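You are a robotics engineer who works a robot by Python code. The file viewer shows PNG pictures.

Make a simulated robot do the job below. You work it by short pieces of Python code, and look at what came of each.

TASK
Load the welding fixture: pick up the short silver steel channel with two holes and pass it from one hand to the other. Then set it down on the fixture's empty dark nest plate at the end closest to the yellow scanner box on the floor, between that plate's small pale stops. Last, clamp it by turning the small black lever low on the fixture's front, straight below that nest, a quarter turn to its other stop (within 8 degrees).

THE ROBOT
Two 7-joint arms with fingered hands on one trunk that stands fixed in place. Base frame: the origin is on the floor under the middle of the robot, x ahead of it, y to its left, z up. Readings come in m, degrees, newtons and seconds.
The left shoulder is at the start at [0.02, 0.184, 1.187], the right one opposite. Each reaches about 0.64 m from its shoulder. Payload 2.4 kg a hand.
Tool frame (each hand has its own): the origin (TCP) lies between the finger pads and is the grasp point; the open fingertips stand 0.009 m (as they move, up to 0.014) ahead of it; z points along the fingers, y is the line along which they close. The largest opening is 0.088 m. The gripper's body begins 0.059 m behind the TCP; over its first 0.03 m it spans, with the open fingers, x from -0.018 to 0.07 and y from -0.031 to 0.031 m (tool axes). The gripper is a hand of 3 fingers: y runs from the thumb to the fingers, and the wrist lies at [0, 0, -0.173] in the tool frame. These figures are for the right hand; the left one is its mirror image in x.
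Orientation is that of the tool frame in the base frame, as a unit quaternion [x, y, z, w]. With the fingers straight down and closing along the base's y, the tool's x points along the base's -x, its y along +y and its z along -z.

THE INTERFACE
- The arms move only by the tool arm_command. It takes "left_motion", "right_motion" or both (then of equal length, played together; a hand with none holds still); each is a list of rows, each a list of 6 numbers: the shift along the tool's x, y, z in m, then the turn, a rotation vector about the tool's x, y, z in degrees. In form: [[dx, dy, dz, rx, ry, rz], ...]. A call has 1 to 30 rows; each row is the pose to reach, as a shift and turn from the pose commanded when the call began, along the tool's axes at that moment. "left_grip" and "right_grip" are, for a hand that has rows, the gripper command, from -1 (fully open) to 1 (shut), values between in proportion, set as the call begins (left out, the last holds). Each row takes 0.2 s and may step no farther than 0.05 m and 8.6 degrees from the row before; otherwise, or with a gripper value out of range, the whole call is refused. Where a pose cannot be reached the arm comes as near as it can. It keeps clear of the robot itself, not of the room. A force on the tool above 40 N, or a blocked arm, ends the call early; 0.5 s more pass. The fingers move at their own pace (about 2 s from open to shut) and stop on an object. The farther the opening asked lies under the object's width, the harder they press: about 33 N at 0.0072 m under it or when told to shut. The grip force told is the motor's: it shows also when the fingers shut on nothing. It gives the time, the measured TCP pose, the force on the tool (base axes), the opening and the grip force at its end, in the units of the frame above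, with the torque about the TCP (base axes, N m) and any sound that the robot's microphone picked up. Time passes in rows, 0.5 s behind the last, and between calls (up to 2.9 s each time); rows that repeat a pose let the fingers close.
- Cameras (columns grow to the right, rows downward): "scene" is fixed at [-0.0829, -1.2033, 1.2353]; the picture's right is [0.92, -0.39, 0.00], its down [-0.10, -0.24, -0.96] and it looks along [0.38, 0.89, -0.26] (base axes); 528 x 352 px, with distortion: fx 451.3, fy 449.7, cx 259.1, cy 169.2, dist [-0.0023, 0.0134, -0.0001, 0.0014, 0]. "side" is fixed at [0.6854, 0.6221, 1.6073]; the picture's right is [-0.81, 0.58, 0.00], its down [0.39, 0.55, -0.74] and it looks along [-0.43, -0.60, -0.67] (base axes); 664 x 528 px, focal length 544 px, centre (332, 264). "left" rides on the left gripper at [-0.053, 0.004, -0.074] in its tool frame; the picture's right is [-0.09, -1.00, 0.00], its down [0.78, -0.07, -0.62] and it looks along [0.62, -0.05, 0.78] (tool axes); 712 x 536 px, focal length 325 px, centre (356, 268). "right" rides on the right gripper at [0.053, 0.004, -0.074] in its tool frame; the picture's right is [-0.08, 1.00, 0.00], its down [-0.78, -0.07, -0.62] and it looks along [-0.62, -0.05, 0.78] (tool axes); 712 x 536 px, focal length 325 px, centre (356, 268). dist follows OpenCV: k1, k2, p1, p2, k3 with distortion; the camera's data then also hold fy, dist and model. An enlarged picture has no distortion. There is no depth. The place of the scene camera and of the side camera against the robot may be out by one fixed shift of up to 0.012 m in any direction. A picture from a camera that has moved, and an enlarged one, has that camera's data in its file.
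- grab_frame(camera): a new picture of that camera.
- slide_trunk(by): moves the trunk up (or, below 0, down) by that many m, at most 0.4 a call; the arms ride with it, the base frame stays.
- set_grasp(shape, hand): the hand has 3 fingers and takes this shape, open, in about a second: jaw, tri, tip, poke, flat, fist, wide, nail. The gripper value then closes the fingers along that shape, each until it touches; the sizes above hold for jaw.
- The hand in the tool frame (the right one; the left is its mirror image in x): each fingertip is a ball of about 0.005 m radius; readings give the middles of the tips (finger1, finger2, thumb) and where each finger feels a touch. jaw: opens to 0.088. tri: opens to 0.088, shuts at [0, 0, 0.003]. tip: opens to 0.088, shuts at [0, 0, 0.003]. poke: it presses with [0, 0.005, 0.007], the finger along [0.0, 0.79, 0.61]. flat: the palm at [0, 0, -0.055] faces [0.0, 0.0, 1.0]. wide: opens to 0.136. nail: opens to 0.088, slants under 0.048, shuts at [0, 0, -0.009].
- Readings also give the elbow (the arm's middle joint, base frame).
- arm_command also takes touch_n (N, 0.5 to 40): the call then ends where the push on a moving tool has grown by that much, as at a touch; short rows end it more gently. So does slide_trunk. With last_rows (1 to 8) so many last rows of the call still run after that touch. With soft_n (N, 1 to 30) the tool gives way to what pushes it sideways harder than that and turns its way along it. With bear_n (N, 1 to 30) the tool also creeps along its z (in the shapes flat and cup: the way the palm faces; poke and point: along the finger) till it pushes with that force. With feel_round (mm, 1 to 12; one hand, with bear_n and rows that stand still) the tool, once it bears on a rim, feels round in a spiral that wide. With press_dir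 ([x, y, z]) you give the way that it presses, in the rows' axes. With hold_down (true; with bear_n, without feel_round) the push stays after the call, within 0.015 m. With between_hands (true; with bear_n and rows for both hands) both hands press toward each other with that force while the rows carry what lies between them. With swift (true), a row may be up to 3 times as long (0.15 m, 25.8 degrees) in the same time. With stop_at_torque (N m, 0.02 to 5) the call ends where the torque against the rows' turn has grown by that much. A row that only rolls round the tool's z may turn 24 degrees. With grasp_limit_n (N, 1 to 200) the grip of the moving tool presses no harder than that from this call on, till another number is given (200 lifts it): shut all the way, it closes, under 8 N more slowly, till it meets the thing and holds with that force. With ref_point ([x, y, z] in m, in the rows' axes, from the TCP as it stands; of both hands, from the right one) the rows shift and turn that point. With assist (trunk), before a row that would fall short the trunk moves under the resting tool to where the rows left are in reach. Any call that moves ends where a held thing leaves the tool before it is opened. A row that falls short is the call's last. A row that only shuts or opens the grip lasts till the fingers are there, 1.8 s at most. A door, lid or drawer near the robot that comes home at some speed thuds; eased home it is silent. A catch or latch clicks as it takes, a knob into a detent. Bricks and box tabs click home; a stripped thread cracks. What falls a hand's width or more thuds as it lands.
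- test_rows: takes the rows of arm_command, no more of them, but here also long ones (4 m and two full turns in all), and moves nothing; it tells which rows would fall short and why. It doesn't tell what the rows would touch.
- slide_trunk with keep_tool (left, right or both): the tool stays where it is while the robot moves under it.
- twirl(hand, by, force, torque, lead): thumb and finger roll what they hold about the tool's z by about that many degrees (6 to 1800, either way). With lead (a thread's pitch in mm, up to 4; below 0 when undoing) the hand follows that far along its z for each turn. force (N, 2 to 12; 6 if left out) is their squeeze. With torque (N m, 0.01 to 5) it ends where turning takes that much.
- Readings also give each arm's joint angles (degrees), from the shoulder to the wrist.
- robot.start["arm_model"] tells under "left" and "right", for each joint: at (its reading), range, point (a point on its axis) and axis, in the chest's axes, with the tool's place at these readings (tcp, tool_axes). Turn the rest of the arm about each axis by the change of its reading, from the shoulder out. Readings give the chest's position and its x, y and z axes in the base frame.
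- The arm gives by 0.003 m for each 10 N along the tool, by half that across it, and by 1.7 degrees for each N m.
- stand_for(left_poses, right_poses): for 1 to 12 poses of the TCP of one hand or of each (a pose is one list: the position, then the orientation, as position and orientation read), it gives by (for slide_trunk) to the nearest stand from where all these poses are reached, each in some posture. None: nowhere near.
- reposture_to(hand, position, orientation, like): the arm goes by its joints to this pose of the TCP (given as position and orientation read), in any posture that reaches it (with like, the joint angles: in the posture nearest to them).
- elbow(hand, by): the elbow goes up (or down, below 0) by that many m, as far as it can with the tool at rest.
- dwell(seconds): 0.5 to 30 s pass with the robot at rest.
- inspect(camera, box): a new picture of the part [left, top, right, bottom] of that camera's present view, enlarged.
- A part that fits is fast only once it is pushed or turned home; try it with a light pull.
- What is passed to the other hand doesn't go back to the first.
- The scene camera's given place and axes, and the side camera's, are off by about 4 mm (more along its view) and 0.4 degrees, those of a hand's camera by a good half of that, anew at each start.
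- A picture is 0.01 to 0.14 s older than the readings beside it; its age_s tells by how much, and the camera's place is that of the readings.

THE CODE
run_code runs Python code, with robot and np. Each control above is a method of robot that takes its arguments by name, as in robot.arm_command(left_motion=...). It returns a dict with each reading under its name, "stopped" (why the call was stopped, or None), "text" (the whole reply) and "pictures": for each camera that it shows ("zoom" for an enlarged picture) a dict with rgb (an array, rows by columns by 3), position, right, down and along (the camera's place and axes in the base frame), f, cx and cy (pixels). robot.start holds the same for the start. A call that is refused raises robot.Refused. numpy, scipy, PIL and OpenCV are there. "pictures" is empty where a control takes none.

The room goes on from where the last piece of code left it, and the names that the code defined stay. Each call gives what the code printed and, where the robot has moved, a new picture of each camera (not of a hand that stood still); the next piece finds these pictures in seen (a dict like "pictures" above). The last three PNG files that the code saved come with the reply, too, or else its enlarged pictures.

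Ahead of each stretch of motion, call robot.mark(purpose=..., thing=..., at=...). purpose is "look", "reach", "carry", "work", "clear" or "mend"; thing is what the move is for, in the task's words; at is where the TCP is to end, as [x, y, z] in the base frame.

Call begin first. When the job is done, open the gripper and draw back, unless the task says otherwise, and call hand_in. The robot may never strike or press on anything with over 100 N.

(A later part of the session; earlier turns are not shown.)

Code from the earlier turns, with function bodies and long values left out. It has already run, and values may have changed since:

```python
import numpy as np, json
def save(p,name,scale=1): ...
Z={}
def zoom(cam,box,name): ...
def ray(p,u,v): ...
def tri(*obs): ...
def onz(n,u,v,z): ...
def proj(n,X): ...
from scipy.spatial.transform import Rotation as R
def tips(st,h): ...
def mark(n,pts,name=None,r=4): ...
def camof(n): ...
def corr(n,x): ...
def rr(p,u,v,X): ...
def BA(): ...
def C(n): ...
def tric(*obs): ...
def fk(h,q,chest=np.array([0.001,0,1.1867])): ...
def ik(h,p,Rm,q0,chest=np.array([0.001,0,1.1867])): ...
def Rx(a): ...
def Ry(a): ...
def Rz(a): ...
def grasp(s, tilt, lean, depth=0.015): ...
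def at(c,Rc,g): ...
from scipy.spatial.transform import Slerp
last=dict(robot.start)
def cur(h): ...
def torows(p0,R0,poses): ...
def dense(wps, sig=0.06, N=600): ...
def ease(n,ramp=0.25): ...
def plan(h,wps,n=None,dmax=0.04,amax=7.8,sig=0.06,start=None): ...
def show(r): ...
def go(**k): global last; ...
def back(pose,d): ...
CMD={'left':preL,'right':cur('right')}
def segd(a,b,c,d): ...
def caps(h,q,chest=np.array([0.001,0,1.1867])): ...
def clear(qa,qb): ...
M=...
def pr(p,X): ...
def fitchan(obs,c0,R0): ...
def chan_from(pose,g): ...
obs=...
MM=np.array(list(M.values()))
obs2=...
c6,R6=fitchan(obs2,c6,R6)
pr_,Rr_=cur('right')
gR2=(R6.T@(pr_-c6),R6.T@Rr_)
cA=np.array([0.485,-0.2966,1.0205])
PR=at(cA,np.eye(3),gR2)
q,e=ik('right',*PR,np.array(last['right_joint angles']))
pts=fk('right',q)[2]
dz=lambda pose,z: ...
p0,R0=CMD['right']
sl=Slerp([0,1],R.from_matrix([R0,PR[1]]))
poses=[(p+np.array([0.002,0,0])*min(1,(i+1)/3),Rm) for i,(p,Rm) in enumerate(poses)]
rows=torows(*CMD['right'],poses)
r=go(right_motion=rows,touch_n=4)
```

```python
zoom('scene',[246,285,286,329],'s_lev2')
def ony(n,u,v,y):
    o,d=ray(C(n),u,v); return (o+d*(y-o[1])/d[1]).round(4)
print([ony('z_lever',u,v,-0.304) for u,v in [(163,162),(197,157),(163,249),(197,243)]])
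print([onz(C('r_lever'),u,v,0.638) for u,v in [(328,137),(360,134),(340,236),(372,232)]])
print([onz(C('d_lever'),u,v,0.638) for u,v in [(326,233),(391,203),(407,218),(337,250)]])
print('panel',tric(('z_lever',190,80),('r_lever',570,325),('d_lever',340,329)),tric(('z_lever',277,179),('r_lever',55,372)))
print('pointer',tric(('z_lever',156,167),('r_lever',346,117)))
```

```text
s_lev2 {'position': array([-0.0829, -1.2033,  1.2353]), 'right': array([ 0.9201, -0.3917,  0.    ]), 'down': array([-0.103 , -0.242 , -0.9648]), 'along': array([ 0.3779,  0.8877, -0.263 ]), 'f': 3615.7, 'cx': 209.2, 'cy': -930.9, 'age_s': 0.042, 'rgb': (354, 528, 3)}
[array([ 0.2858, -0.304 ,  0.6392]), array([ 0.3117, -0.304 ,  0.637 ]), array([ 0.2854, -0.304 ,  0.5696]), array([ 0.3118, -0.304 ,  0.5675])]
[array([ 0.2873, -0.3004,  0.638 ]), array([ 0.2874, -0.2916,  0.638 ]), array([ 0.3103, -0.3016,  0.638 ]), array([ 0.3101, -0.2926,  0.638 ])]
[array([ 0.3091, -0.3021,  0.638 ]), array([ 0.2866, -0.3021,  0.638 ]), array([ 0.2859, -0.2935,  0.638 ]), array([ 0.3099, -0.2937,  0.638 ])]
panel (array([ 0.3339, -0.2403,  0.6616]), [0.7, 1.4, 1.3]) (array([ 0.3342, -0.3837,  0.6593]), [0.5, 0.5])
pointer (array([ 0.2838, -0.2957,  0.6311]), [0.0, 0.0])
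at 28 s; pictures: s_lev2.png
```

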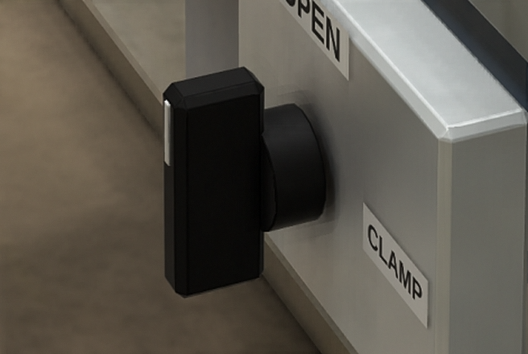

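```python
LV=np.array([0.297,-0.2968,0.603])
Rdown=np.array([[0,0,-1],[0,1,0],[1,0,0]],float).T  # camera below
print(np.linalg.det(Rdown))
c0=cur('right');q0=np.array(last['right_joint angles'])
for dT in (0.22,0.27,0.33):
  for nm,R0_ in (('camdown',Rdown),('camup',Rx(180)@Rdown)):
    pre=(LV+[-0.06,0,dT],R0_)
    w1=(c0[0]-c0[1][:,2]*0.06,c0[1])
    mid=(np.array([0.31,-0.31,1.06]),Slerp([0,1],R.from_matrix([c0[1],R0_]))(0.4).as_matrix())
    rows,poses=plan('right',[w1,mid,pre],start=c0,sig=0.05)
    ex=[(LV+[0,0,dT],Rx(a)@R0_) for a in (0,45,95)]
    q=q0.copy();em=0
    for p in poses: q,e=ik('right',*p,q);em=max(em,e)
    out=[q.round()]
    for p in ex: q,e=ik('right',*p,q);out.append(q.round());em=max(em,e)
    print(dT,nm,len(rows),round(em,1),*out,fk('right',q)[2][3].round(2))
    if len(rows)+3<=30: print(robot.test_rows(right_motion=rows+torows(*c0,ex))['text'])
```

```text
1.0
0.22 camdown 19 16.0 [ 34. -10. -45.  81.  46. 115. -44.] [ 40. -11. -48.  76.  42. 105. -46.] [ 45.  -6. -39.  76.  32. 109.  -7.] [ 49.   0. -28.  76.  19. 113.  35.] [ 0.19 -0.2   1.01]
right hand would fall short: row 9, 10, 11, 12, 13, 14, 15, 16, 17, 18, 19 (row 9: joint 2, 4 at its end (1 is at the shoulder); short by 0.006 m and 2.0 degrees; another posture of the arm reaches the last pose; with assist the robot looks for a place from which the rows are in reach)
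right fingertips at the last pose, as now bent (base frame): [[0.3, -0.291, 0.841], [0.3, -0.307, 0.841], [0.299, -0.296, 0.802]]
0.22 camup 21 0.0 [ 164.  129.  -54.   81. -104.   69.   66.] [ 170.  134.  -45.   76. -108.   56.   68.] [ 170.  134.  -45.   76. -108.   56.  113.] [ 170.  134.  -45.   76. -108.   56.  163.] [ 0.01 -0.34  1.01]
every row is in reach
right fingertips at the last pose, as now bent (base frame): [[0.3, -0.304, 0.804], [0.3, -0.288, 0.804], [0.299, -0.299, 0.843]]
0.27 camdown 19 19.4 [  55.   48.   19.  100.  -57.  115. -113.] [  62.   46.   22.   95.  -52.  104. -110.] [ 59.  50.  29.  95. -57. 100. -67.] [ 56.  54.  35.  95. -61.  96. -20.] [ 0.14 -0.37  1.08]
right hand would fall short: row 9, 10, 11, 12, 13, 14, 15, 16, 17, 18, 19, 20 (row 9: joint 2, 4 at its end (1 is at the shoulder); short by 0.006 m and 2.0 degrees; another posture of the arm reaches the last pose; with assist the robot looks for a place from which the rows are in reach)
right fingertips at the last pose, as now bent (base frame): [[0.3, -0.291, 0.891], [0.3, -0.307, 0.891], [0.299, -0.295, 0.852]]
0.27 camup 21 0.0 [159. 117. -52. 100. -97.  70.  57.] [169. 121. -50.  95. -93.  59.  57.] [170. 121. -50.  95. -93.  59. 102.] [170. 121. -51.  95. -93.  59. 152.] [ 0.01 -0.38  1.05]
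every row is in reach
right fingertips at the last pose, as now bent (base frame): [[0.3, -0.304, 0.854], [0.3, -0.288, 0.854], [0.299, -0.299, 0.893]]
0.33 camdown 19 28.5 [  72.   59.   11.  118.  -67.  111. -122.] [  79.   57.   15.  114.  -59.  100. -118.] [ 77.  61.  21. 114. -62.  96. -76.] [ 73.  65.  27. 114. -65.  92. -28.] [ 0.12 -0.4   1.13]
right hand would fall short: row 9, 10, 11, 12, 13, 14, 15, 16, 17, 18, 19, 20, 21 (row 9: joint 2, 4 at its end (1 is at the shoulder); short by 0.006 m and 2.0 degrees; another posture of the arm reaches the last pose; with assist the robot looks for a place from which the rows are in reach)
right fingertips at the last pose, as now bent (base frame): [[0.3, -0.291, 0.951], [0.299, -0.307, 0.951], [0.299, -0.295, 0.912]]
0.33 camup 21 0.0 [158. 103. -54. 118. -87.  76.  50.] [168. 107. -50. 114. -81.  63.  48.] [167. 108. -49. 114. -82.  62.  93.] [166. 108. -47. 114. -82.  62. 143.] [ 0.02 -0.41  1.09]
every row is in reach
right fingertips at the last pose, as now bent (base frame): [[0.3, -0.304, 0.914], [0.3, -0.288, 0.914], [0.298, -0.299, 0.953]]
at 28 s; pictures: scene, side
```

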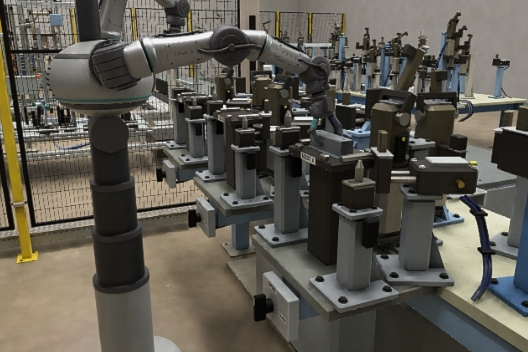

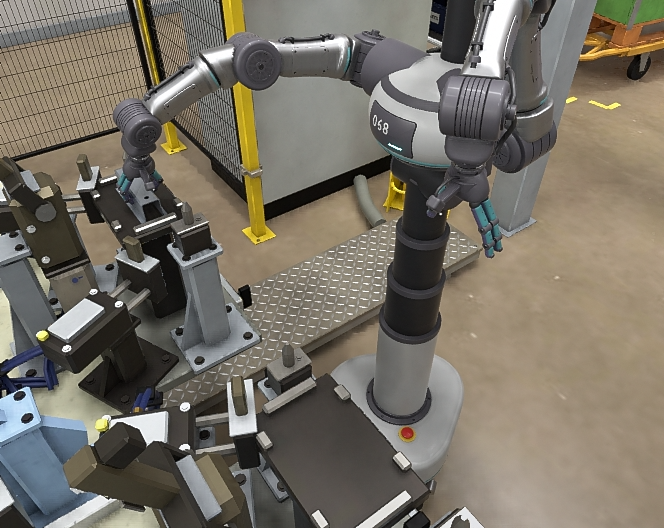

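```python
def ikmin(h,poses,q,chest=np.array([0.001,0,1.1867])):
    out=[]
    for p in poses:
        q,e=ik(h,*p,q,chest);out.append((q,e))
    return out
for dT in (0.22,0.27):
  for nm,R0_ in (('camdown',Rdown),('camup',Rx(180)@Rdown)):
   for fr,m2 in ((0.45,[0.31,-0.33,0.93]),(0.3,[0.31,-0.35,0.92])):
    pre=(LV+[-0.06,0,dT],R0_)
    sl=Slerp([0,1],R.from_matrix([c0[1],R0_]))
    w1=(c0[0]-c0[1][:,2]*0.065,c0[1])
    m1=(np.array([0.35,-0.31,1.06]),sl(fr*0.45).as_matrix())
    m2_=(np.array(m2),sl(fr).as_matrix())
    rows,poses=plan('right',[w1,m1,m2_,pre],start=c0,sig=0.05)
    ex=[(LV+[0,0,dT],Rx(a)@R0_) for a in (0,45,95)]
    o=ikmin('right',poses+ex,q0)
    wd=min(np.linalg.norm(p-Rm[:,2]*.173-[.02,-.184,1.187]) for p,Rm in poses)
    print(dT,nm,fr,len(rows),'wd',round(wd,3),round(max(e for q,e in o),1),o[-4][0].round(),o[-3][0].round(),o[-1][0].round(),fk('right',o[-1][0])[2][3].round(2))
    if len(rows)+3<=30: print('   ',robot.test_rows(right_motion=rows+torows(*c0,ex))['text'].split('\n')[0])
```

```text
0.22 camdown 0.45 19 wd 0.234 0.0 [ 34. -10. -45.  81.  46. 115. -44.] [ 40. -11. -48.  76.  42. 105. -46.] [ 49.   0. -28.  76.  19. 113.  35.] [ 0.19 -0.2   1.01]
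    every row is in reach
0.22 camdown 0.3 22 wd 0.255 0.0 [ 33. -11. -47.  81.  48. 114. -42.] [ 39. -12. -50.  76.  44. 104. -45.] [ 48.  -1. -30.  76.  22. 112.  37.] [ 0.18 -0.19  1.01]
    every row is in reach
0.22 camup 0.45 22 wd 0.273 0.0 [ 157.  133.  -40.   81. -113.   62.   68.] [ 168.  136.  -40.   76. -112.   54.   69.] [ 170.  134.  -45.   76. -108.   56.  163.] [ 0.01 -0.34  1.01]
    every row is in reach
0.22 camup 0.3 24 wd 0.288 0.0 [ 155.  135.  -36.   81. -116.   60.   70.] [ 166.  137.  -36.   76. -115.   52.   70.] [ 170.  134.  -45.   76. -108.   56.  163.] [ 0.01 -0.34  1.01]
    every row is in reach
0.27 camdown 0.45 19 wd 0.234 0.0 [ 36. -19. -53. 100.  57. 115. -28.] [ 42. -20. -58.  95.  51. 105. -32.] [ 53. -11. -41.  95.  35. 115.  52.] [ 0.2  -0.15  1.03]
    every row is in reach
0.27 camdown 0.3 22 wd 0.248 0.0 [ 36. -19. -53. 100.  57. 115. -28.] [ 42. -20. -58.  95.  51. 105. -32.] [ 53. -11. -41.  95.  35. 115.  52.] [ 0.2  -0.15  1.03]
    every row is in reach
0.27 camup 0.45 22 wd 0.272 0.0 [ 151.  121.  -40.  100. -101.   64.   58.] [163. 125. -39.  95. -98.  53.  57.] [165. 123. -43.  95. -96.  55. 152.] [ 0.   -0.37  1.04]
    every row is in reach
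0.27 camup 0.3 24 wd 0.283 0.0 [ 150.  122.  -38.  100. -102.   63.   58.] [161. 125. -37.  95. -99.  52.  58.] [164. 124. -41.  95. -97.  55. 152.] [-0.   -0.37  1.04]
    every row is in reach
at 28 s; pictures: scene, side
```

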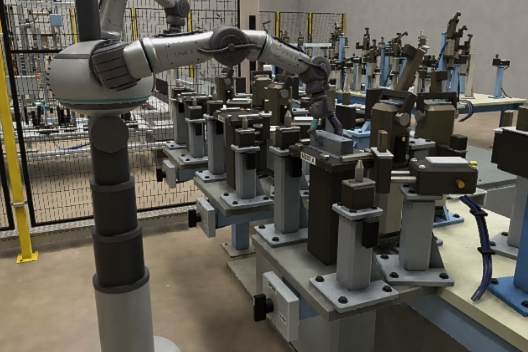

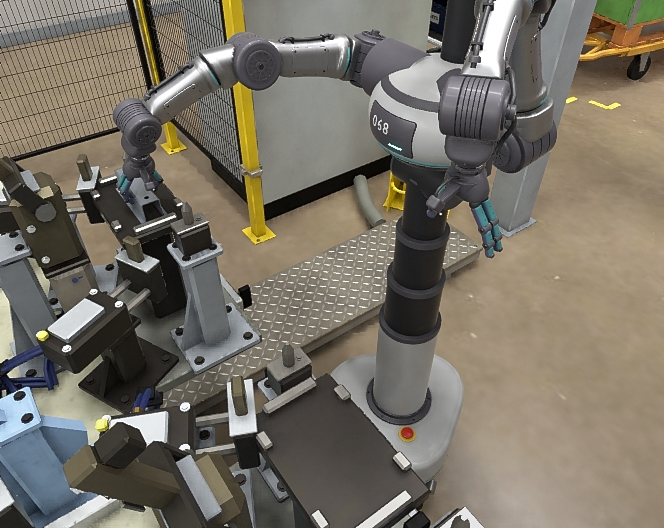

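```python
dT=0.24
c0=(np.array([PR[0][0]+0.002,PR[0][1],last['right_position'][2]]),PR[1])
pre=(LV+[-0.055,0,dT],Rdown)
sl=Slerp([0,1],R.from_matrix([c0[1],Rdown]))
w1=(c0[0]-c0[1][:,2]*0.075,c0[1])
m1=(np.array([0.35,-0.31,1.06]),sl(0.18).as_matrix())
m2_=(np.array([0.31,-0.34,0.93]),sl(0.4).as_matrix())
rows,poses=plan('right',[w1,m1,m2_,pre],start=c0,sig=0.04,n=23)
for p in poses[:10]: print(p[0].round(3))
ex=[(LV+[0,0,dT],Rx(a)@Rdown) for a in (0,45,95)]
t=robot.test_rows(right_motion=rows+torows(*c0,ex))['text'];print(t)
if t.startswith('every row'):
    robot.mark(purpose='clear',thing='silver steel channel, on the nest plate',at=[float(x) for x in w1[0]])
    r=go(right_motion=[[0]*6],right_grip=-0.22)
    if r['stopped'] is None and r['right_finger_gap']>0.048:
        robot.mark(purpose='reach',thing='small black lever',at=[float(x) for x in pre[0]])
        r=go(right_motion=rows);CMD['right']=pre
        zoom('scene',[285,105,385,185],'s8z');zoom('side',[85,145,205,260],'d8z')
```

```text
[ 0.486 -0.281  1.008]
[ 0.485 -0.278  1.021]
[ 0.481 -0.272  1.042]
[ 0.467 -0.269  1.065]
[ 0.437 -0.278  1.069]
[ 0.405 -0.289  1.066]
[ 0.373 -0.302  1.06 ]
[ 0.348 -0.313  1.04 ]
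[ 0.335 -0.322  1.009]
[ 0.324 -0.329  0.977]
every row is in reach
right fingertips at the last pose, as now bent (base frame): [[0.298, -0.291, 0.862], [0.298, -0.307, 0.861], [0.297, -0.295, 0.822]]
clock: 29.8
left_position: [0.2384, 0.2812, 1.1715]
left_orientation: [-0.044, 0.997, -0.001, -0.067]
left_contact_force: [0.4, 0.3, 0.3]
left_mean force: [-0.25, 0.02, -0.1]
left_moment: [0.02, -0.01, -0.03]
left_finger_gap: 0.0882
left_grasp_force: 0.0
left_shape: jaw
left_fingertips: [[-0.0081, 0.0491, 0.0041], [0.0079, 0.0498, 0.0043], [0.0, -0.0505, 0.0024]]
left_joint angles: [169.7, -6.3, -29.9, 110.7, 7.8, -70.7, 62.6]
left_elbow: [0.0843, 0.1693, 1.4178]
right_position: [0.4844, -0.2837, 1.0033]
right_orientation: [0.704, 0.694, -0.065, 0.136]
right_contact_force: [-0.4, 1.0, -0.2]
right_mean force: [0.45, -0.35, 0.13]
right_moment: [0.01, 0.0, 0.01]
right_finger_gap: 0.0529
right_grasp_force: 0.0
right_shape: jaw
right_fingertips: [[0.0079, 0.032, 0.0039], [-0.0083, 0.0323, 0.0038], [0.0001, -0.0324, 0.0024]]
right_joint angles: [106.9, 8.4, 4.5, 40.0, -25.4, -61.3, 5.0]
right_elbow: [0.2546, -0.2149, 1.2319]
right joints allow a turn about the tool's z of: [180.0, -180.0]
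trunk travel left (down, up): [-0.4, 0.43]
chest position: [0.0011, -0.0001, 1.1865]
chest axes: [[1.0, 0.0, -0.0003], [0.0, 1.0, 0.0], [0.0003, 0.0, 1.0]]
clock: 34.7
left_position: [0.2382, 0.2812, 1.1715]
left_orientation: [-0.044, 0.997, -0.001, -0.067]
left_contact_force: [-0.5, -0.1, -0.5]
left_moment: [-0.01, 0.05, 0.01]
left_finger_gap: 0.0882
left_grasp_force: 0.1
left_shape: jaw
left_fingertips: [[-0.0081, 0.0491, 0.0041], [0.0079, 0.0498, 0.0043], [0.0, -0.0505, 0.0024]]
left_joint angles: [169.7, -6.3, -29.9, 110.6, 7.8, -70.8, 62.6]
left_elbow: [0.0843, 0.1693, 1.4178]
right_position: [0.2415, -0.2964, 0.8438]
right_orientation: [0.002, 0.707, -0.002, 0.707]
right_contact_force: [0.0, 0.5, -0.9]
right_moment: [-0.04, 0.01, 0.02]
right_finger_gap: 0.0537
right_grasp_force: 0.1
right_shape: jaw
right_fingertips: [[0.0079, 0.032, 0.0039], [-0.0083, 0.0323, 0.0038], [0.0001, -0.0324, 0.0024]]
right_joint angles: [37.0, -13.8, -47.0, 89.6, 49.4, 115.6, -38.1]
right_elbow: [0.1507, -0.1469, 0.9858]
right joints allow a turn about the tool's z of: [210.0, -70.0]
trunk travel left (down, up): [-0.4, 0.43]
chest position: [0.0009, -0.0001, 1.1862]
chest axes: [[1.0, 0.0, -0.0001], [0.0, 1.0, 0.0], [0.0001, 0.0, 1.0]]
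s8z {'position': array([-0.0829, -1.2033,  1.2353]), 'right': array([ 0.9201, -0.3917,  0.    ]), 'down': array([-0.103 , -0.242 , -0.9648]), 'along': array([ 0.3779,  0.8877, -0.263 ]), 'f': 1991.1, 'cx': -70.6, 'cy': 284.1, 'age_s': 0.029, 'rgb': (354, 528, 3)}
d8z {'position': array([0.6854, 0.6221, 1.6073]), 'right': array([-0.8135,  0.5816,  0.    ]), 'down': array([ 0.3912,  0.5471, -0.74  ]), 'along': array([-0.4304, -0.602 , -0.6726]), 'f': 2495.5, 'cx': 1190.6, 'cy': 546.4, 'age_s': 0.045, 'rgb': (528, 664, 3)}
at 35 s; pictures: scene, right, side, s8z.png, d8z.png
```

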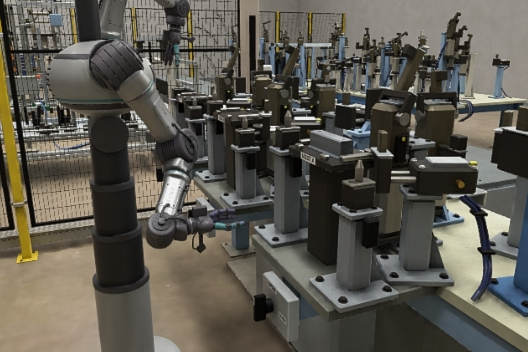

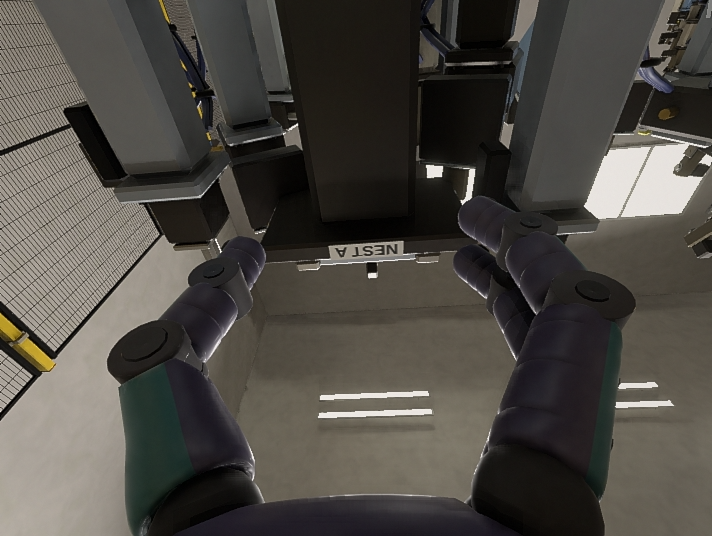

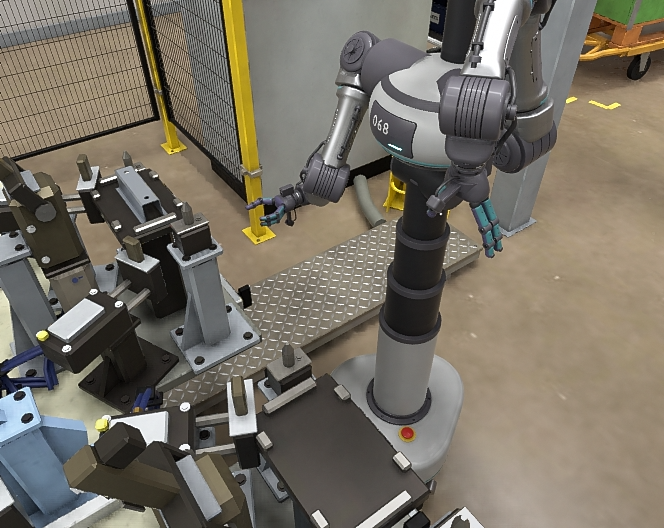

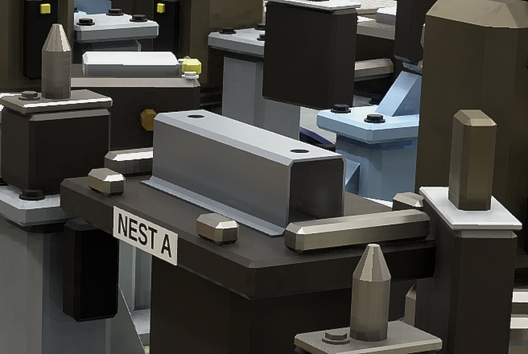

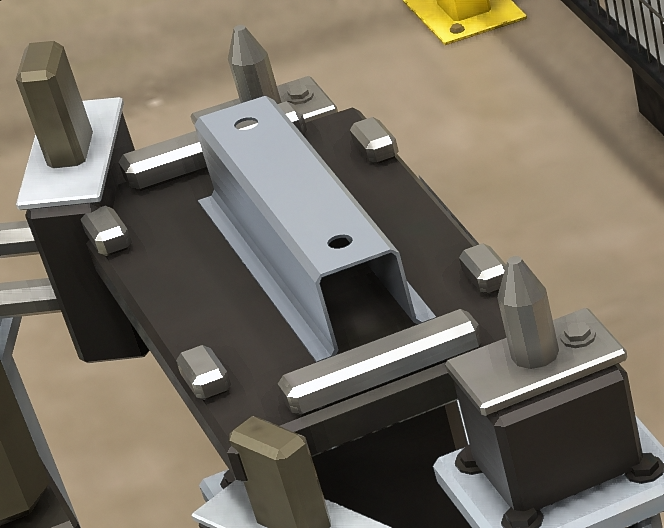

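```python
print('channel holes',tric(('d8z',246,124),('s8z',299,151)),tric(('d8z',340,241),('s8z',196,116)))
robot.mark(purpose='reach',thing='small black lever',at=[float(x) for x in LV])
r=robot.slide_trunk(by=-0.24);last={**last,**r};print(r['text'])
CMD['right']=(pre[0]-[0,0,0.24],pre[1])
zoom('scene',[190,260,310,345],'s9z')
```

```text
channel holes (array([ 0.4841, -0.3479,  1.0208]), [0.2, 0.2]) (array([ 0.4842, -0.2426,  1.021 ]), [0.1, 0.1])
clock: 38.1
left_position: [0.2403, 0.2818, 0.9331]
left_orientation: [-0.045, 0.997, -0.001, -0.066]
left_contact_force: [-0.2, 0.5, 0.0]
left_moment: [0.01, -0.01, 0.02]
left_finger_gap: 0.0882
left_grasp_force: 0.2
left_shape: jaw
left_fingertips: [[-0.0081, 0.0491, 0.0041], [0.0079, 0.0498, 0.0043], [0.0, -0.0505, 0.0024]]
left_joint angles: [169.7, -6.4, -30.0, 110.3, 7.8, -71.0, 62.6]
left_elbow: [0.0852, 0.1723, 1.1779]
right_position: [0.2409, -0.2979, 0.6053]
right_orientation: [0.002, 0.707, -0.002, 0.707]
right_contact_force: [0.4, -0.1, 0.0]
right_moment: [0.01, 0.02, 0.0]
right_finger_gap: 0.0537
right_grasp_force: 0.1
right_shape: jaw
right_fingertips: [[0.0079, 0.032, 0.0039], [-0.0083, 0.0323, 0.0038], [0.0001, -0.0324, 0.0024]]
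right_joint angles: [36.7, -14.3, -47.9, 90.0, 50.4, 115.1, -37.3]
right_elbow: [0.1496, -0.1433, 0.7449]
trunk travel left (down, up): [-0.16, 0.67]
chest position: [0.0006, -0.0003, 0.9454]
chest axes: [[1.0, 0.0, -0.0002], [0.0, 1.0, 0.0], [0.0002, 0.0, 1.0]]
s9z {'position': array([-0.0829, -1.2033,  1.2353]), 'right': array([ 0.9201, -0.3917,  0.    ]), 'down': array([-0.103 , -0.242 , -0.9648]), 'along': array([ 0.3779,  0.8877, -0.263 ]), 'f': 1871.7, 'cx': 302.0, 'cy': -377.9, 'age_s': 0.024, 'rgb': (354, 528, 3)}
at 38 s; pictures: scene, right, left, side, s9z.png
```

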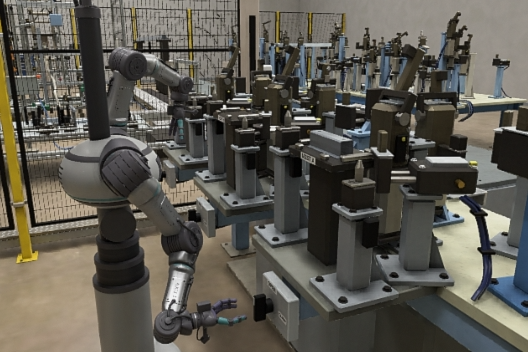

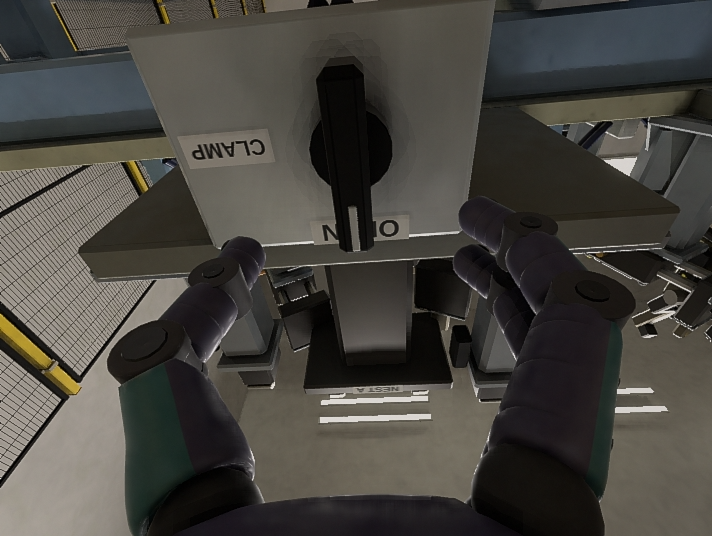

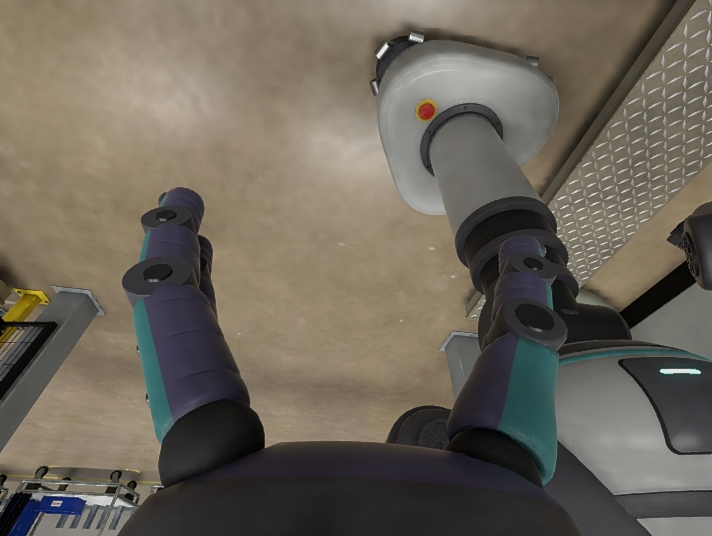

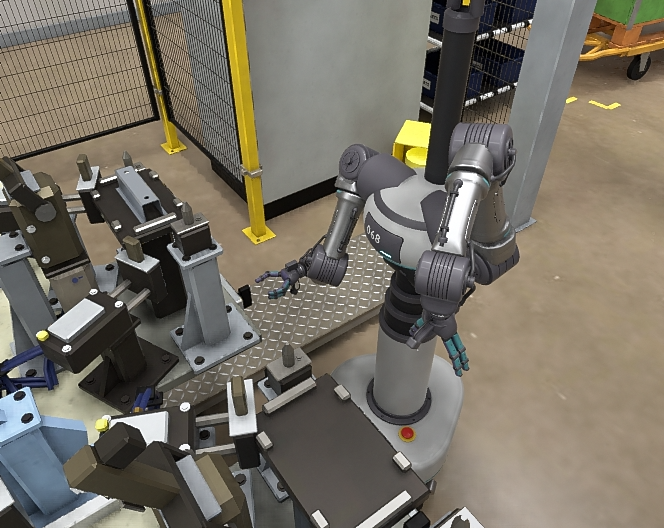

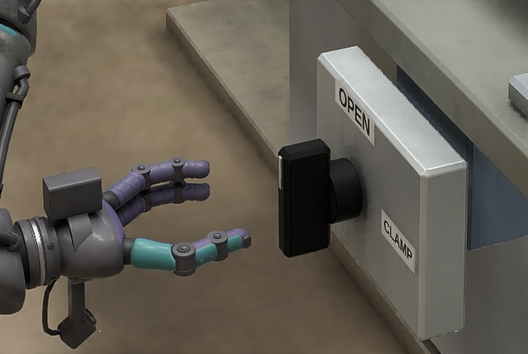

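```python
Z['r9']=dict(seen['right'],cam='right')
zoom('right',[270,40,430,270],'r9z')
def onx(n,u,v,x):
    o,d=ray(C(n),u,v); return (o+d*(x-o[0])/d[0]).round(4)
print(onx('r9',341,79,0.284),onx('r9',356,252,0.284))
print('hub',onx('r9',310,150,0.313),onx('r9',392,145,0.313))
print('pointer',tric(('r9',355,250),('s_lev2',166,101)),tric(('r9',353,207),('s_lev2',168,163)))
print('labels',onx('r9',228,152,0.332),onx('r9',361,230,0.332))
mark(C('r9z'),[[0.284,-0.2968,0.603],[0.284,-0.2968,0.567],[0.284,-0.2968,0.639],[0.313,-0.2968-.017,0.603],[0.313,-0.2968+.017,0.603]],'r9z')
```

```text
r9z {'position': array([ 0.1672, -0.2921,  0.5517]), 'right': array([0.0037, 0.9963, 0.0855]), 'down': array([-0.6207, -0.0647,  0.7815]), 'along': array([ 0.7841, -0.056 ,  0.6181]), 'f': 756.6, 'cx': 370.0, 'cy': 531.3, 'age_s': 0.026, 'rgb': (536, 712, 3)}
[ 0.284  -0.2987  0.5695] [ 0.284  -0.2997  0.6355]
hub [ 0.313  -0.3171  0.5995] [ 0.313  -0.2811  0.6004]
pointer (array([ 0.2828, -0.2995,  0.6343]), [0.8, 0.8]) (array([ 0.283 , -0.2989,  0.6132]), [0.1, 0.1])
labels [ 0.332  -0.3614  0.6031] [ 0.332  -0.2985  0.6541]
at 38 s; pictures: r9z.png
```

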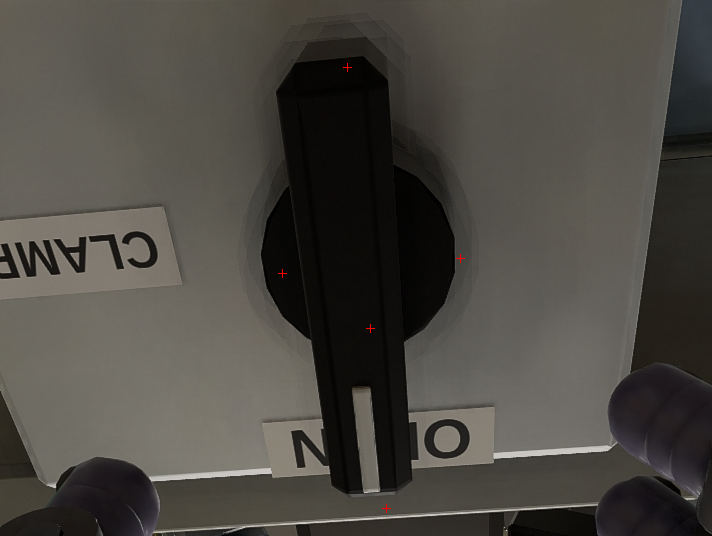

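```python
LV=np.array([0.297,-0.2985,0.6022]);GL=(LV,Rdown)
rows,poses=plan('right',[GL],n=4,start=CMD['right'])
ex=torows(*CMD['right'],[(LV,Rx(a)@Rdown) for a in (30,60,95)])
t=robot.test_rows(right_motion=rows+ex)['text'];print(t)
r=go(right_motion=rows);CMD['right']=GL
err=LV-np.array(r['right_position']);print(err)
if r['stopped'] is None and np.linalg.norm(err[1:])<0.002:
    r=go(right_motion=[[0]*6],right_grip=1)
zoom('scene',[210,260,310,345],'s10z')
```

```text
every row is in reach
right fingertips at the last pose, as now bent (base frame): [[0.299, -0.293, 0.636], [0.3, -0.309, 0.634], [0.299, -0.296, 0.57]]
clock: 39.3
left_position: [0.2395, 0.2813, 0.9325]
left_orientation: [-0.045, 0.997, -0.002, -0.067]
left_contact_force: [0.4, 0.0, 0.0]
left_moment: [0.03, 0.02, 0.03]
left_finger_gap: 0.0882
left_grasp_force: 0.1
left_shape: jaw
left_fingertips: [[-0.0081, 0.0491, 0.0041], [0.0079, 0.0498, 0.0043], [0.0, -0.0505, 0.0024]]
left_joint angles: [169.6, -6.3, -30.0, 110.4, 7.8, -70.9, 62.6]
left_elbow: [0.0852, 0.1723, 1.1779]
right_position: [0.2972, -0.3001, 0.6013]
right_orientation: [0.002, 0.707, -0.002, 0.707]
right_contact_force: [0.0, 0.4, 0.4]
right_moment: [-0.03, 0.0, 0.0]
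right_finger_gap: 0.0537
right_grasp_force: 0.0
right_shape: jaw
right_fingertips: [[0.0079, 0.032, 0.0039], [-0.0083, 0.0323, 0.0038], [0.0001, -0.0324, 0.0024]]
right_joint angles: [41.8, -14.0, -51.2, 84.0, 45.3, 105.5, -40.9]
right_elbow: [0.1672, -0.1445, 0.7587]
right joints allow a turn about the tool's z of: [230.0, -90.0]
trunk travel left (down, up): [-0.16, 0.67]
chest position: [0.0006, -0.0003, 0.9455]
chest axes: [[1.0, 0.0, -0.0002], [0.0, 1.0, 0.0], [0.0002, 0.0, 1.0]]
[-0.0002  0.0016  0.0009]
clock: 41.6
left_position: [0.2396, 0.2813, 0.9324]
left_orientation: [-0.045, 0.997, -0.002, -0.067]
left_contact_force: [0.1, -0.8, 0.3]
left_mean force: [0.1, 0.08, -0.25]
left_moment: [-0.02, -0.03, -0.03]
left_finger_gap: 0.0882
left_grasp_force: 0.1
left_shape: jaw
left_fingertips: [[-0.0081, 0.0491, 0.0041], [0.0079, 0.0498, 0.0043], [0.0, -0.0505, 0.0024]]
left_joint angles: [169.6, -6.3, -30.0, 110.4, 7.8, -70.8, 62.6]
left_elbow: [0.0852, 0.1723, 1.1779]
right_position: [0.2974, -0.3001, 0.6012]
right_orientation: [0.001, 0.707, -0.002, 0.707]
right_contact_force: [2.5, 0.0, 0.4]
right_mean force: [0.01, -0.06, 0.02]
right_moment: [-0.02, 0.01, 0.04]
right_finger_gap: 0.0091
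right_grasp_force: 32.8
right_shape: jaw
right_fingertips: [[0.0084, 0.008, 0.0039], [-0.0083, 0.0089, 0.0027], [-0.0001, -0.011, 0.0032]]
right_touch: [[0.0068, 0.0082, 0.0028], [-0.0091, 0.0073, 0.0035], [-0.0003, -0.0088, 0.0027]]
right_joint angles: [41.8, -14.0, -51.2, 83.9, 45.3, 105.5, -41.0]
right_elbow: [0.1672, -0.1445, 0.7587]
right joints allow a turn about the tool's z of: [230.0, -90.0]
trunk travel left (down, up): [-0.16, 0.67]
chest position: [0.0007, -0.0004, 0.9455]
chest axes: [[1.0, 0.0001, -0.0003], [-0.0001, 1.0, 0.0001], [0.0003, -0.0001, 1.0]]
s10z {'position': array([-0.0829, -1.2033,  1.2353]), 'right': array([ 0.9201, -0.3917,  0.    ]), 'down': array([-0.103 , -0.242 , -0.9648]), 'along': array([ 0.3779,  0.8877, -0.263 ]), 'f': 1871.7, 'cx': 260.6, 'cy': -377.9, 'age_s': 0.049, 'rgb': (354, 528, 3)}
at 42 s; pictures: scene, right, side, s10z.png
```

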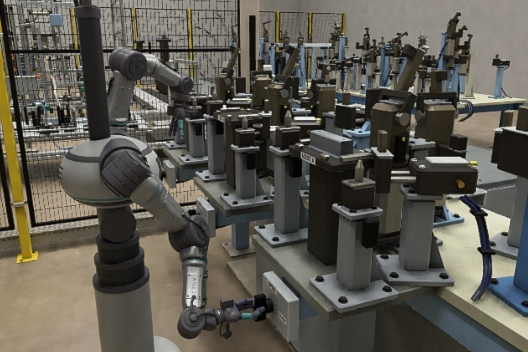

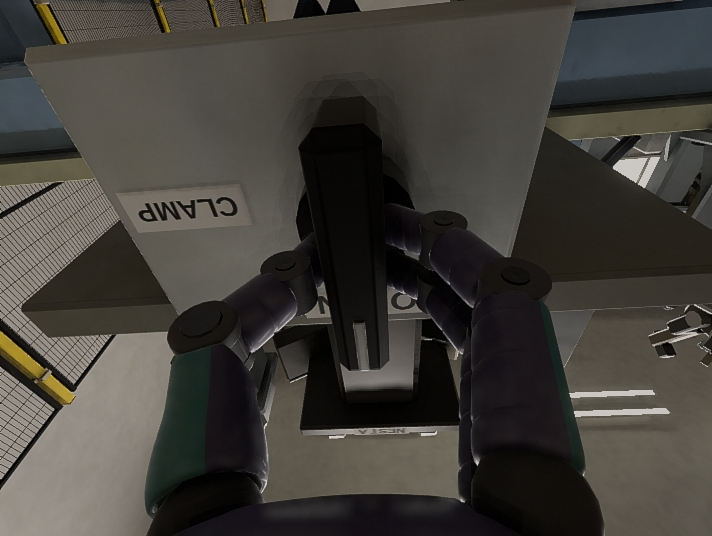

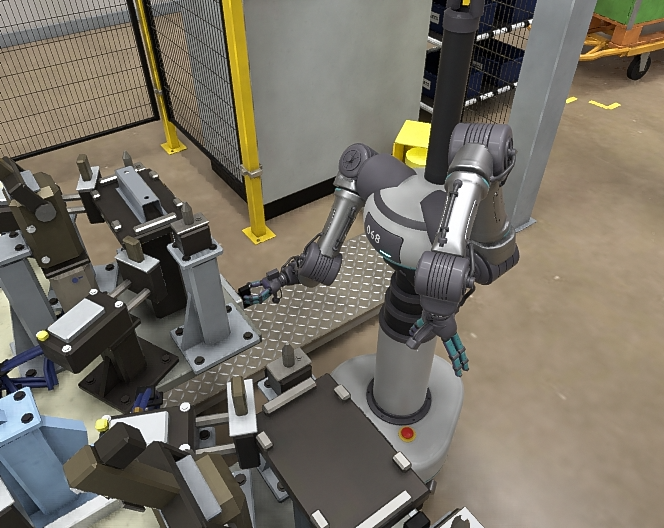

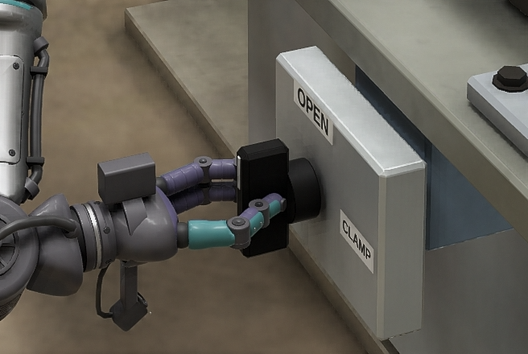

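```python
robot.mark(purpose='work',thing='small black lever, a quarter turn to CLAMP',at=[float(x) for x in LV])
rows=[[0,0,0,0,0,float(a)] for a in ease(14)*91]
r=go(right_motion=rows,ref_point=[-0.0005,-0.001,0],stop_at_torque=0.9)
print(R.from_matrix(cur('right')[1]@Rdown.T).as_rotvec(degrees=True))
zoom('scene',[210,260,310,345],'s11z')
```

```text
clock: 44.8
left_position: [0.2394, 0.2804, 0.9326]
left_orientation: [-0.045, 0.997, -0.002, -0.067]
left_contact_force: [0.0, -0.3, 1.3]
left_moment: [-0.04, 0.01, 0.03]
left_finger_gap: 0.0882
left_grasp_force: 0.0
left_shape: jaw
left_fingertips: [[-0.0081, 0.0491, 0.0041], [0.0079, 0.0498, 0.0043], [0.0, -0.0505, 0.0024]]
left_joint angles: [169.7, -6.4, -30.0, 110.6, 7.8, -70.9, 62.6]
left_elbow: [0.085, 0.1705, 1.1756]
right_position: [0.2972, -0.3005, 0.6022]
right_orientation: [0.504, 0.497, 0.502, 0.497]
right_contact_force: [4.5, -5.6, -5.5]
right_moment: [-0.17, -0.02, 0.01]
right_finger_gap: 0.0105
right_grasp_force: 32.6
right_shape: jaw
right_fingertips: [[0.0083, 0.0071, 0.0022], [-0.0085, 0.0085, 0.0034], [-0.0001, -0.0115, 0.0031]]
right_touch: [[0.0067, 0.0042, 0.0031], [-0.0081, 0.0058, 0.0029], [-0.0004, -0.0099, 0.0019]]
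right_joint angles: [51.6, -3.4, -33.3, 84.5, 24.7, 114.4, 37.1]
right_elbow: [0.1956, -0.1846, 0.78]
right joints allow a turn about the tool's z of: [130.0, -180.0]
trunk travel left (down, up): [-0.16, 0.67]
chest position: [-0.0005, -0.0006, 0.9463]
chest axes: [[1.0, 0.0001, -0.0009], [-0.0001, 1.0, 0.0008], [0.0009, -0.0008, 1.0]]
[90.68747511  0.         -0.18029319]
s11z {'position': array([-0.0829, -1.2033,  1.2353]), 'right': array([ 0.9201, -0.3917,  0.    ]), 'down': array([-0.103 , -0.242 , -0.9648]), 'along': array([ 0.3779,  0.8877, -0.263 ]), 'f': 1871.7, 'cx': 260.6, 'cy': -377.9, 'age_s': 0.034, 'rgb': (354, 528, 3)}
at 45 s; pictures: scene, right, side, s11z.png
```

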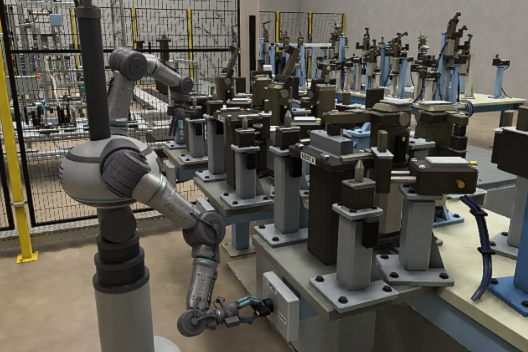

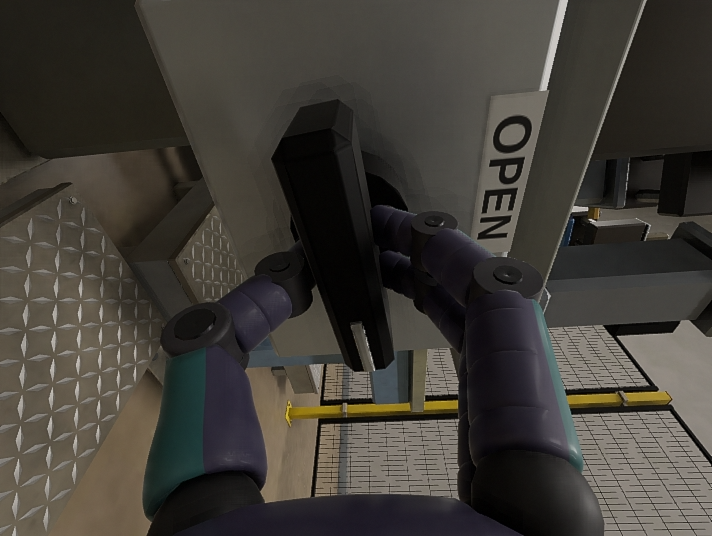

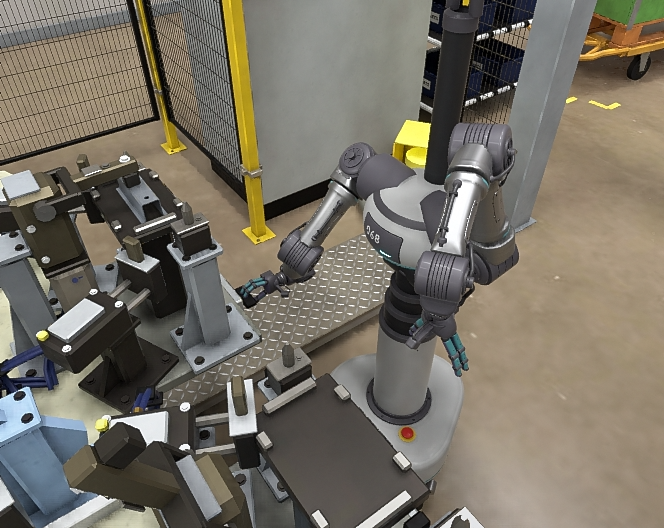

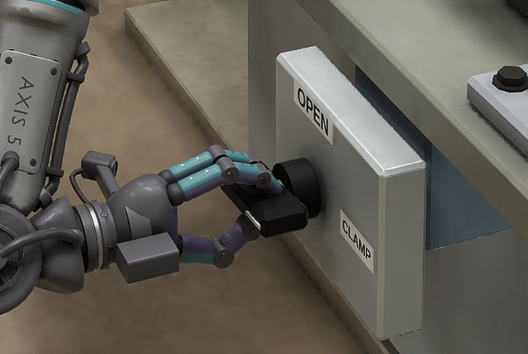

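```python
def levang(n,a,b):
    A=onx(n,*a,0.284);B=onx(n,*b,0.284);d=B-A
    return A,B,np.degrees(np.arctan2(-d[1],d[2]))
Z['r11']=dict(seen['right'],cam='right')
print(levang('r11',(309,160),(366,371)))
print(levang('r9',(341,79),(356,252)))
zoom('right',[230,80,440,390],'r11z');zoom('side',[20,130,200,270],'d11z');zoom('scene',[285,70,430,185],'s11b')
```

```text
(array([ 0.284 , -0.2721,  0.5956]), array([ 0.284 , -0.3403,  0.6009]), np.float64(85.55632655729941))
(array([ 0.284 , -0.2987,  0.5695]), array([ 0.284 , -0.2997,  0.6355]), np.float64(0.8680514497455439))
r11z {'position': array([ 0.2224, -0.2493,  0.6068]), 'right': array([ 0.0026, -0.0976,  0.9952]), 'down': array([-0.6227, -0.7788, -0.0748]), 'along': array([ 0.7824, -0.6196, -0.0629]), 'f': 561.3, 'cx': 392.3, 'cy': 325.1, 'age_s': 0.036, 'rgb': (536, 712, 3)}
d11z {'position': array([0.6854, 0.6221, 1.6073]), 'right': array([-0.8135,  0.5816,  0.    ]), 'down': array([ 0.3912,  0.5471, -0.74  ]), 'along': array([-0.4304, -0.602 , -0.6726]), 'f': 2005.0, 'cx': 1150.9, 'cy': 500.1, 'age_s': 0.05, 'rgb': (528, 664, 3)}
s11b {'position': array([-0.0829, -1.2033,  1.2353]), 'right': array([ 0.9201, -0.3917,  0.    ]), 'down': array([-0.103 , -0.242 , -0.9648]), 'along': array([ 0.3779,  0.8877, -0.263 ]), 'f': 1384.8, 'cx': -37.4, 'cy': 305.4, 'age_s': 0.034, 'rgb': (354, 528, 3)}
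at 45 s; pictures: r11z.png, d11z.png, s11b.png
```

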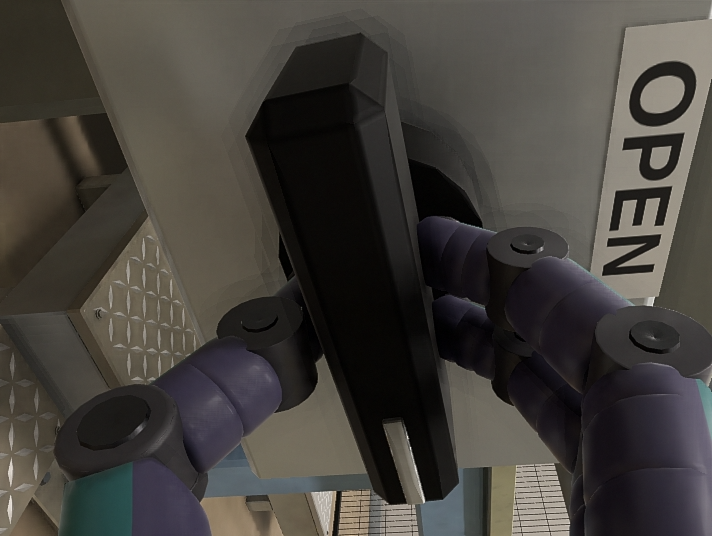

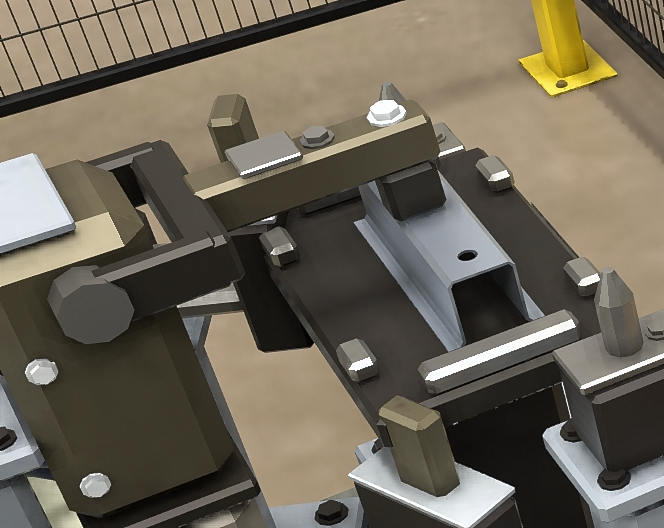

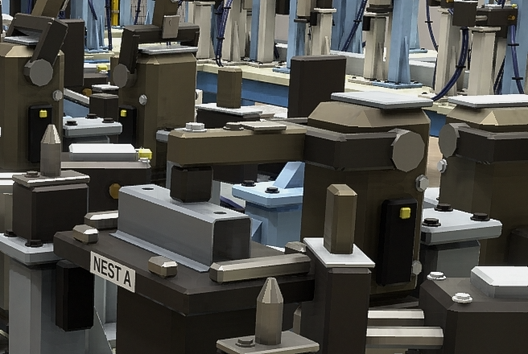

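```python
rows=[[-0.0007*f,-0.0007*f,0.0005*f,0,0,7.5*f] for f in (0.27,0.54,0.8,1.0)]
r=go(right_motion=rows,stop_at_torque=0.2)
print(R.from_matrix(cur('right')[1]@Rdown.T).as_rotvec(degrees=True))
zoom('right',[230,80,440,390],'r12z')
```

```text
clock: 45.8
left_position: [0.2393, 0.2806, 0.9327]
left_orientation: [-0.045, 0.997, -0.002, -0.067]
left_contact_force: [0.2, 0.2, -0.2]
left_moment: [0.02, 0.04, 0.01]
left_finger_gap: 0.0882
left_grasp_force: 0.2
left_shape: jaw
left_fingertips: [[-0.0081, 0.0491, 0.0041], [0.0079, 0.0498, 0.0043], [0.0, -0.0505, 0.0024]]
left_joint angles: [169.7, -6.4, -30.0, 110.6, 7.8, -70.9, 62.6]
left_elbow: [0.085, 0.1705, 1.1756]
right_position: [0.2973, -0.3009, 0.6021]
right_orientation: [0.535, 0.463, 0.532, 0.465]
right_contact_force: [3.5, -3.5, -5.7]
right_moment: [-0.26, 0.02, -0.06]
right_finger_gap: 0.0105
right_grasp_force: 33.0
right_shape: jaw
right_fingertips: [[0.0081, 0.0065, 0.0026], [-0.0082, 0.0085, 0.0026], [-0.0001, -0.0115, 0.0031]]
right_touch: [[0.0073, 0.0036, 0.0018], [-0.0078, 0.0065, 0.0028], [0.0005, -0.0097, 0.0023]]
right_joint angles: [52.2, -2.2, -31.6, 84.2, 22.7, 114.9, 42.8]
right_elbow: [0.1955, -0.1868, 0.7815]
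right joints allow a turn about the tool's z of: [130.0, -190.0]
trunk travel left (down, up): [-0.16, 0.67]
chest position: [-0.0008, -0.0004, 0.9463]
chest axes: [[1.0, 0.0, -0.0006], [0.0, 1.0, 0.0006], [0.0006, -0.0006, 1.0]]
[97.97095611 -0.18363816 -0.27545723]
r12z {'position': array([ 0.2232, -0.2494,  0.6126]), 'right': array([ 2.000e-04, -2.221e-01,  9.750e-01]), 'down': array([-0.6271, -0.7595, -0.1729]), 'along': array([ 0.779 , -0.6114, -0.1394]), 'f': 561.3, 'cx': 392.3, 'cy': 325.1, 'age_s': 0.02, 'rgb': (536, 712, 3)}
at 46 s; pictures: scene, right, side, r12z.png
```

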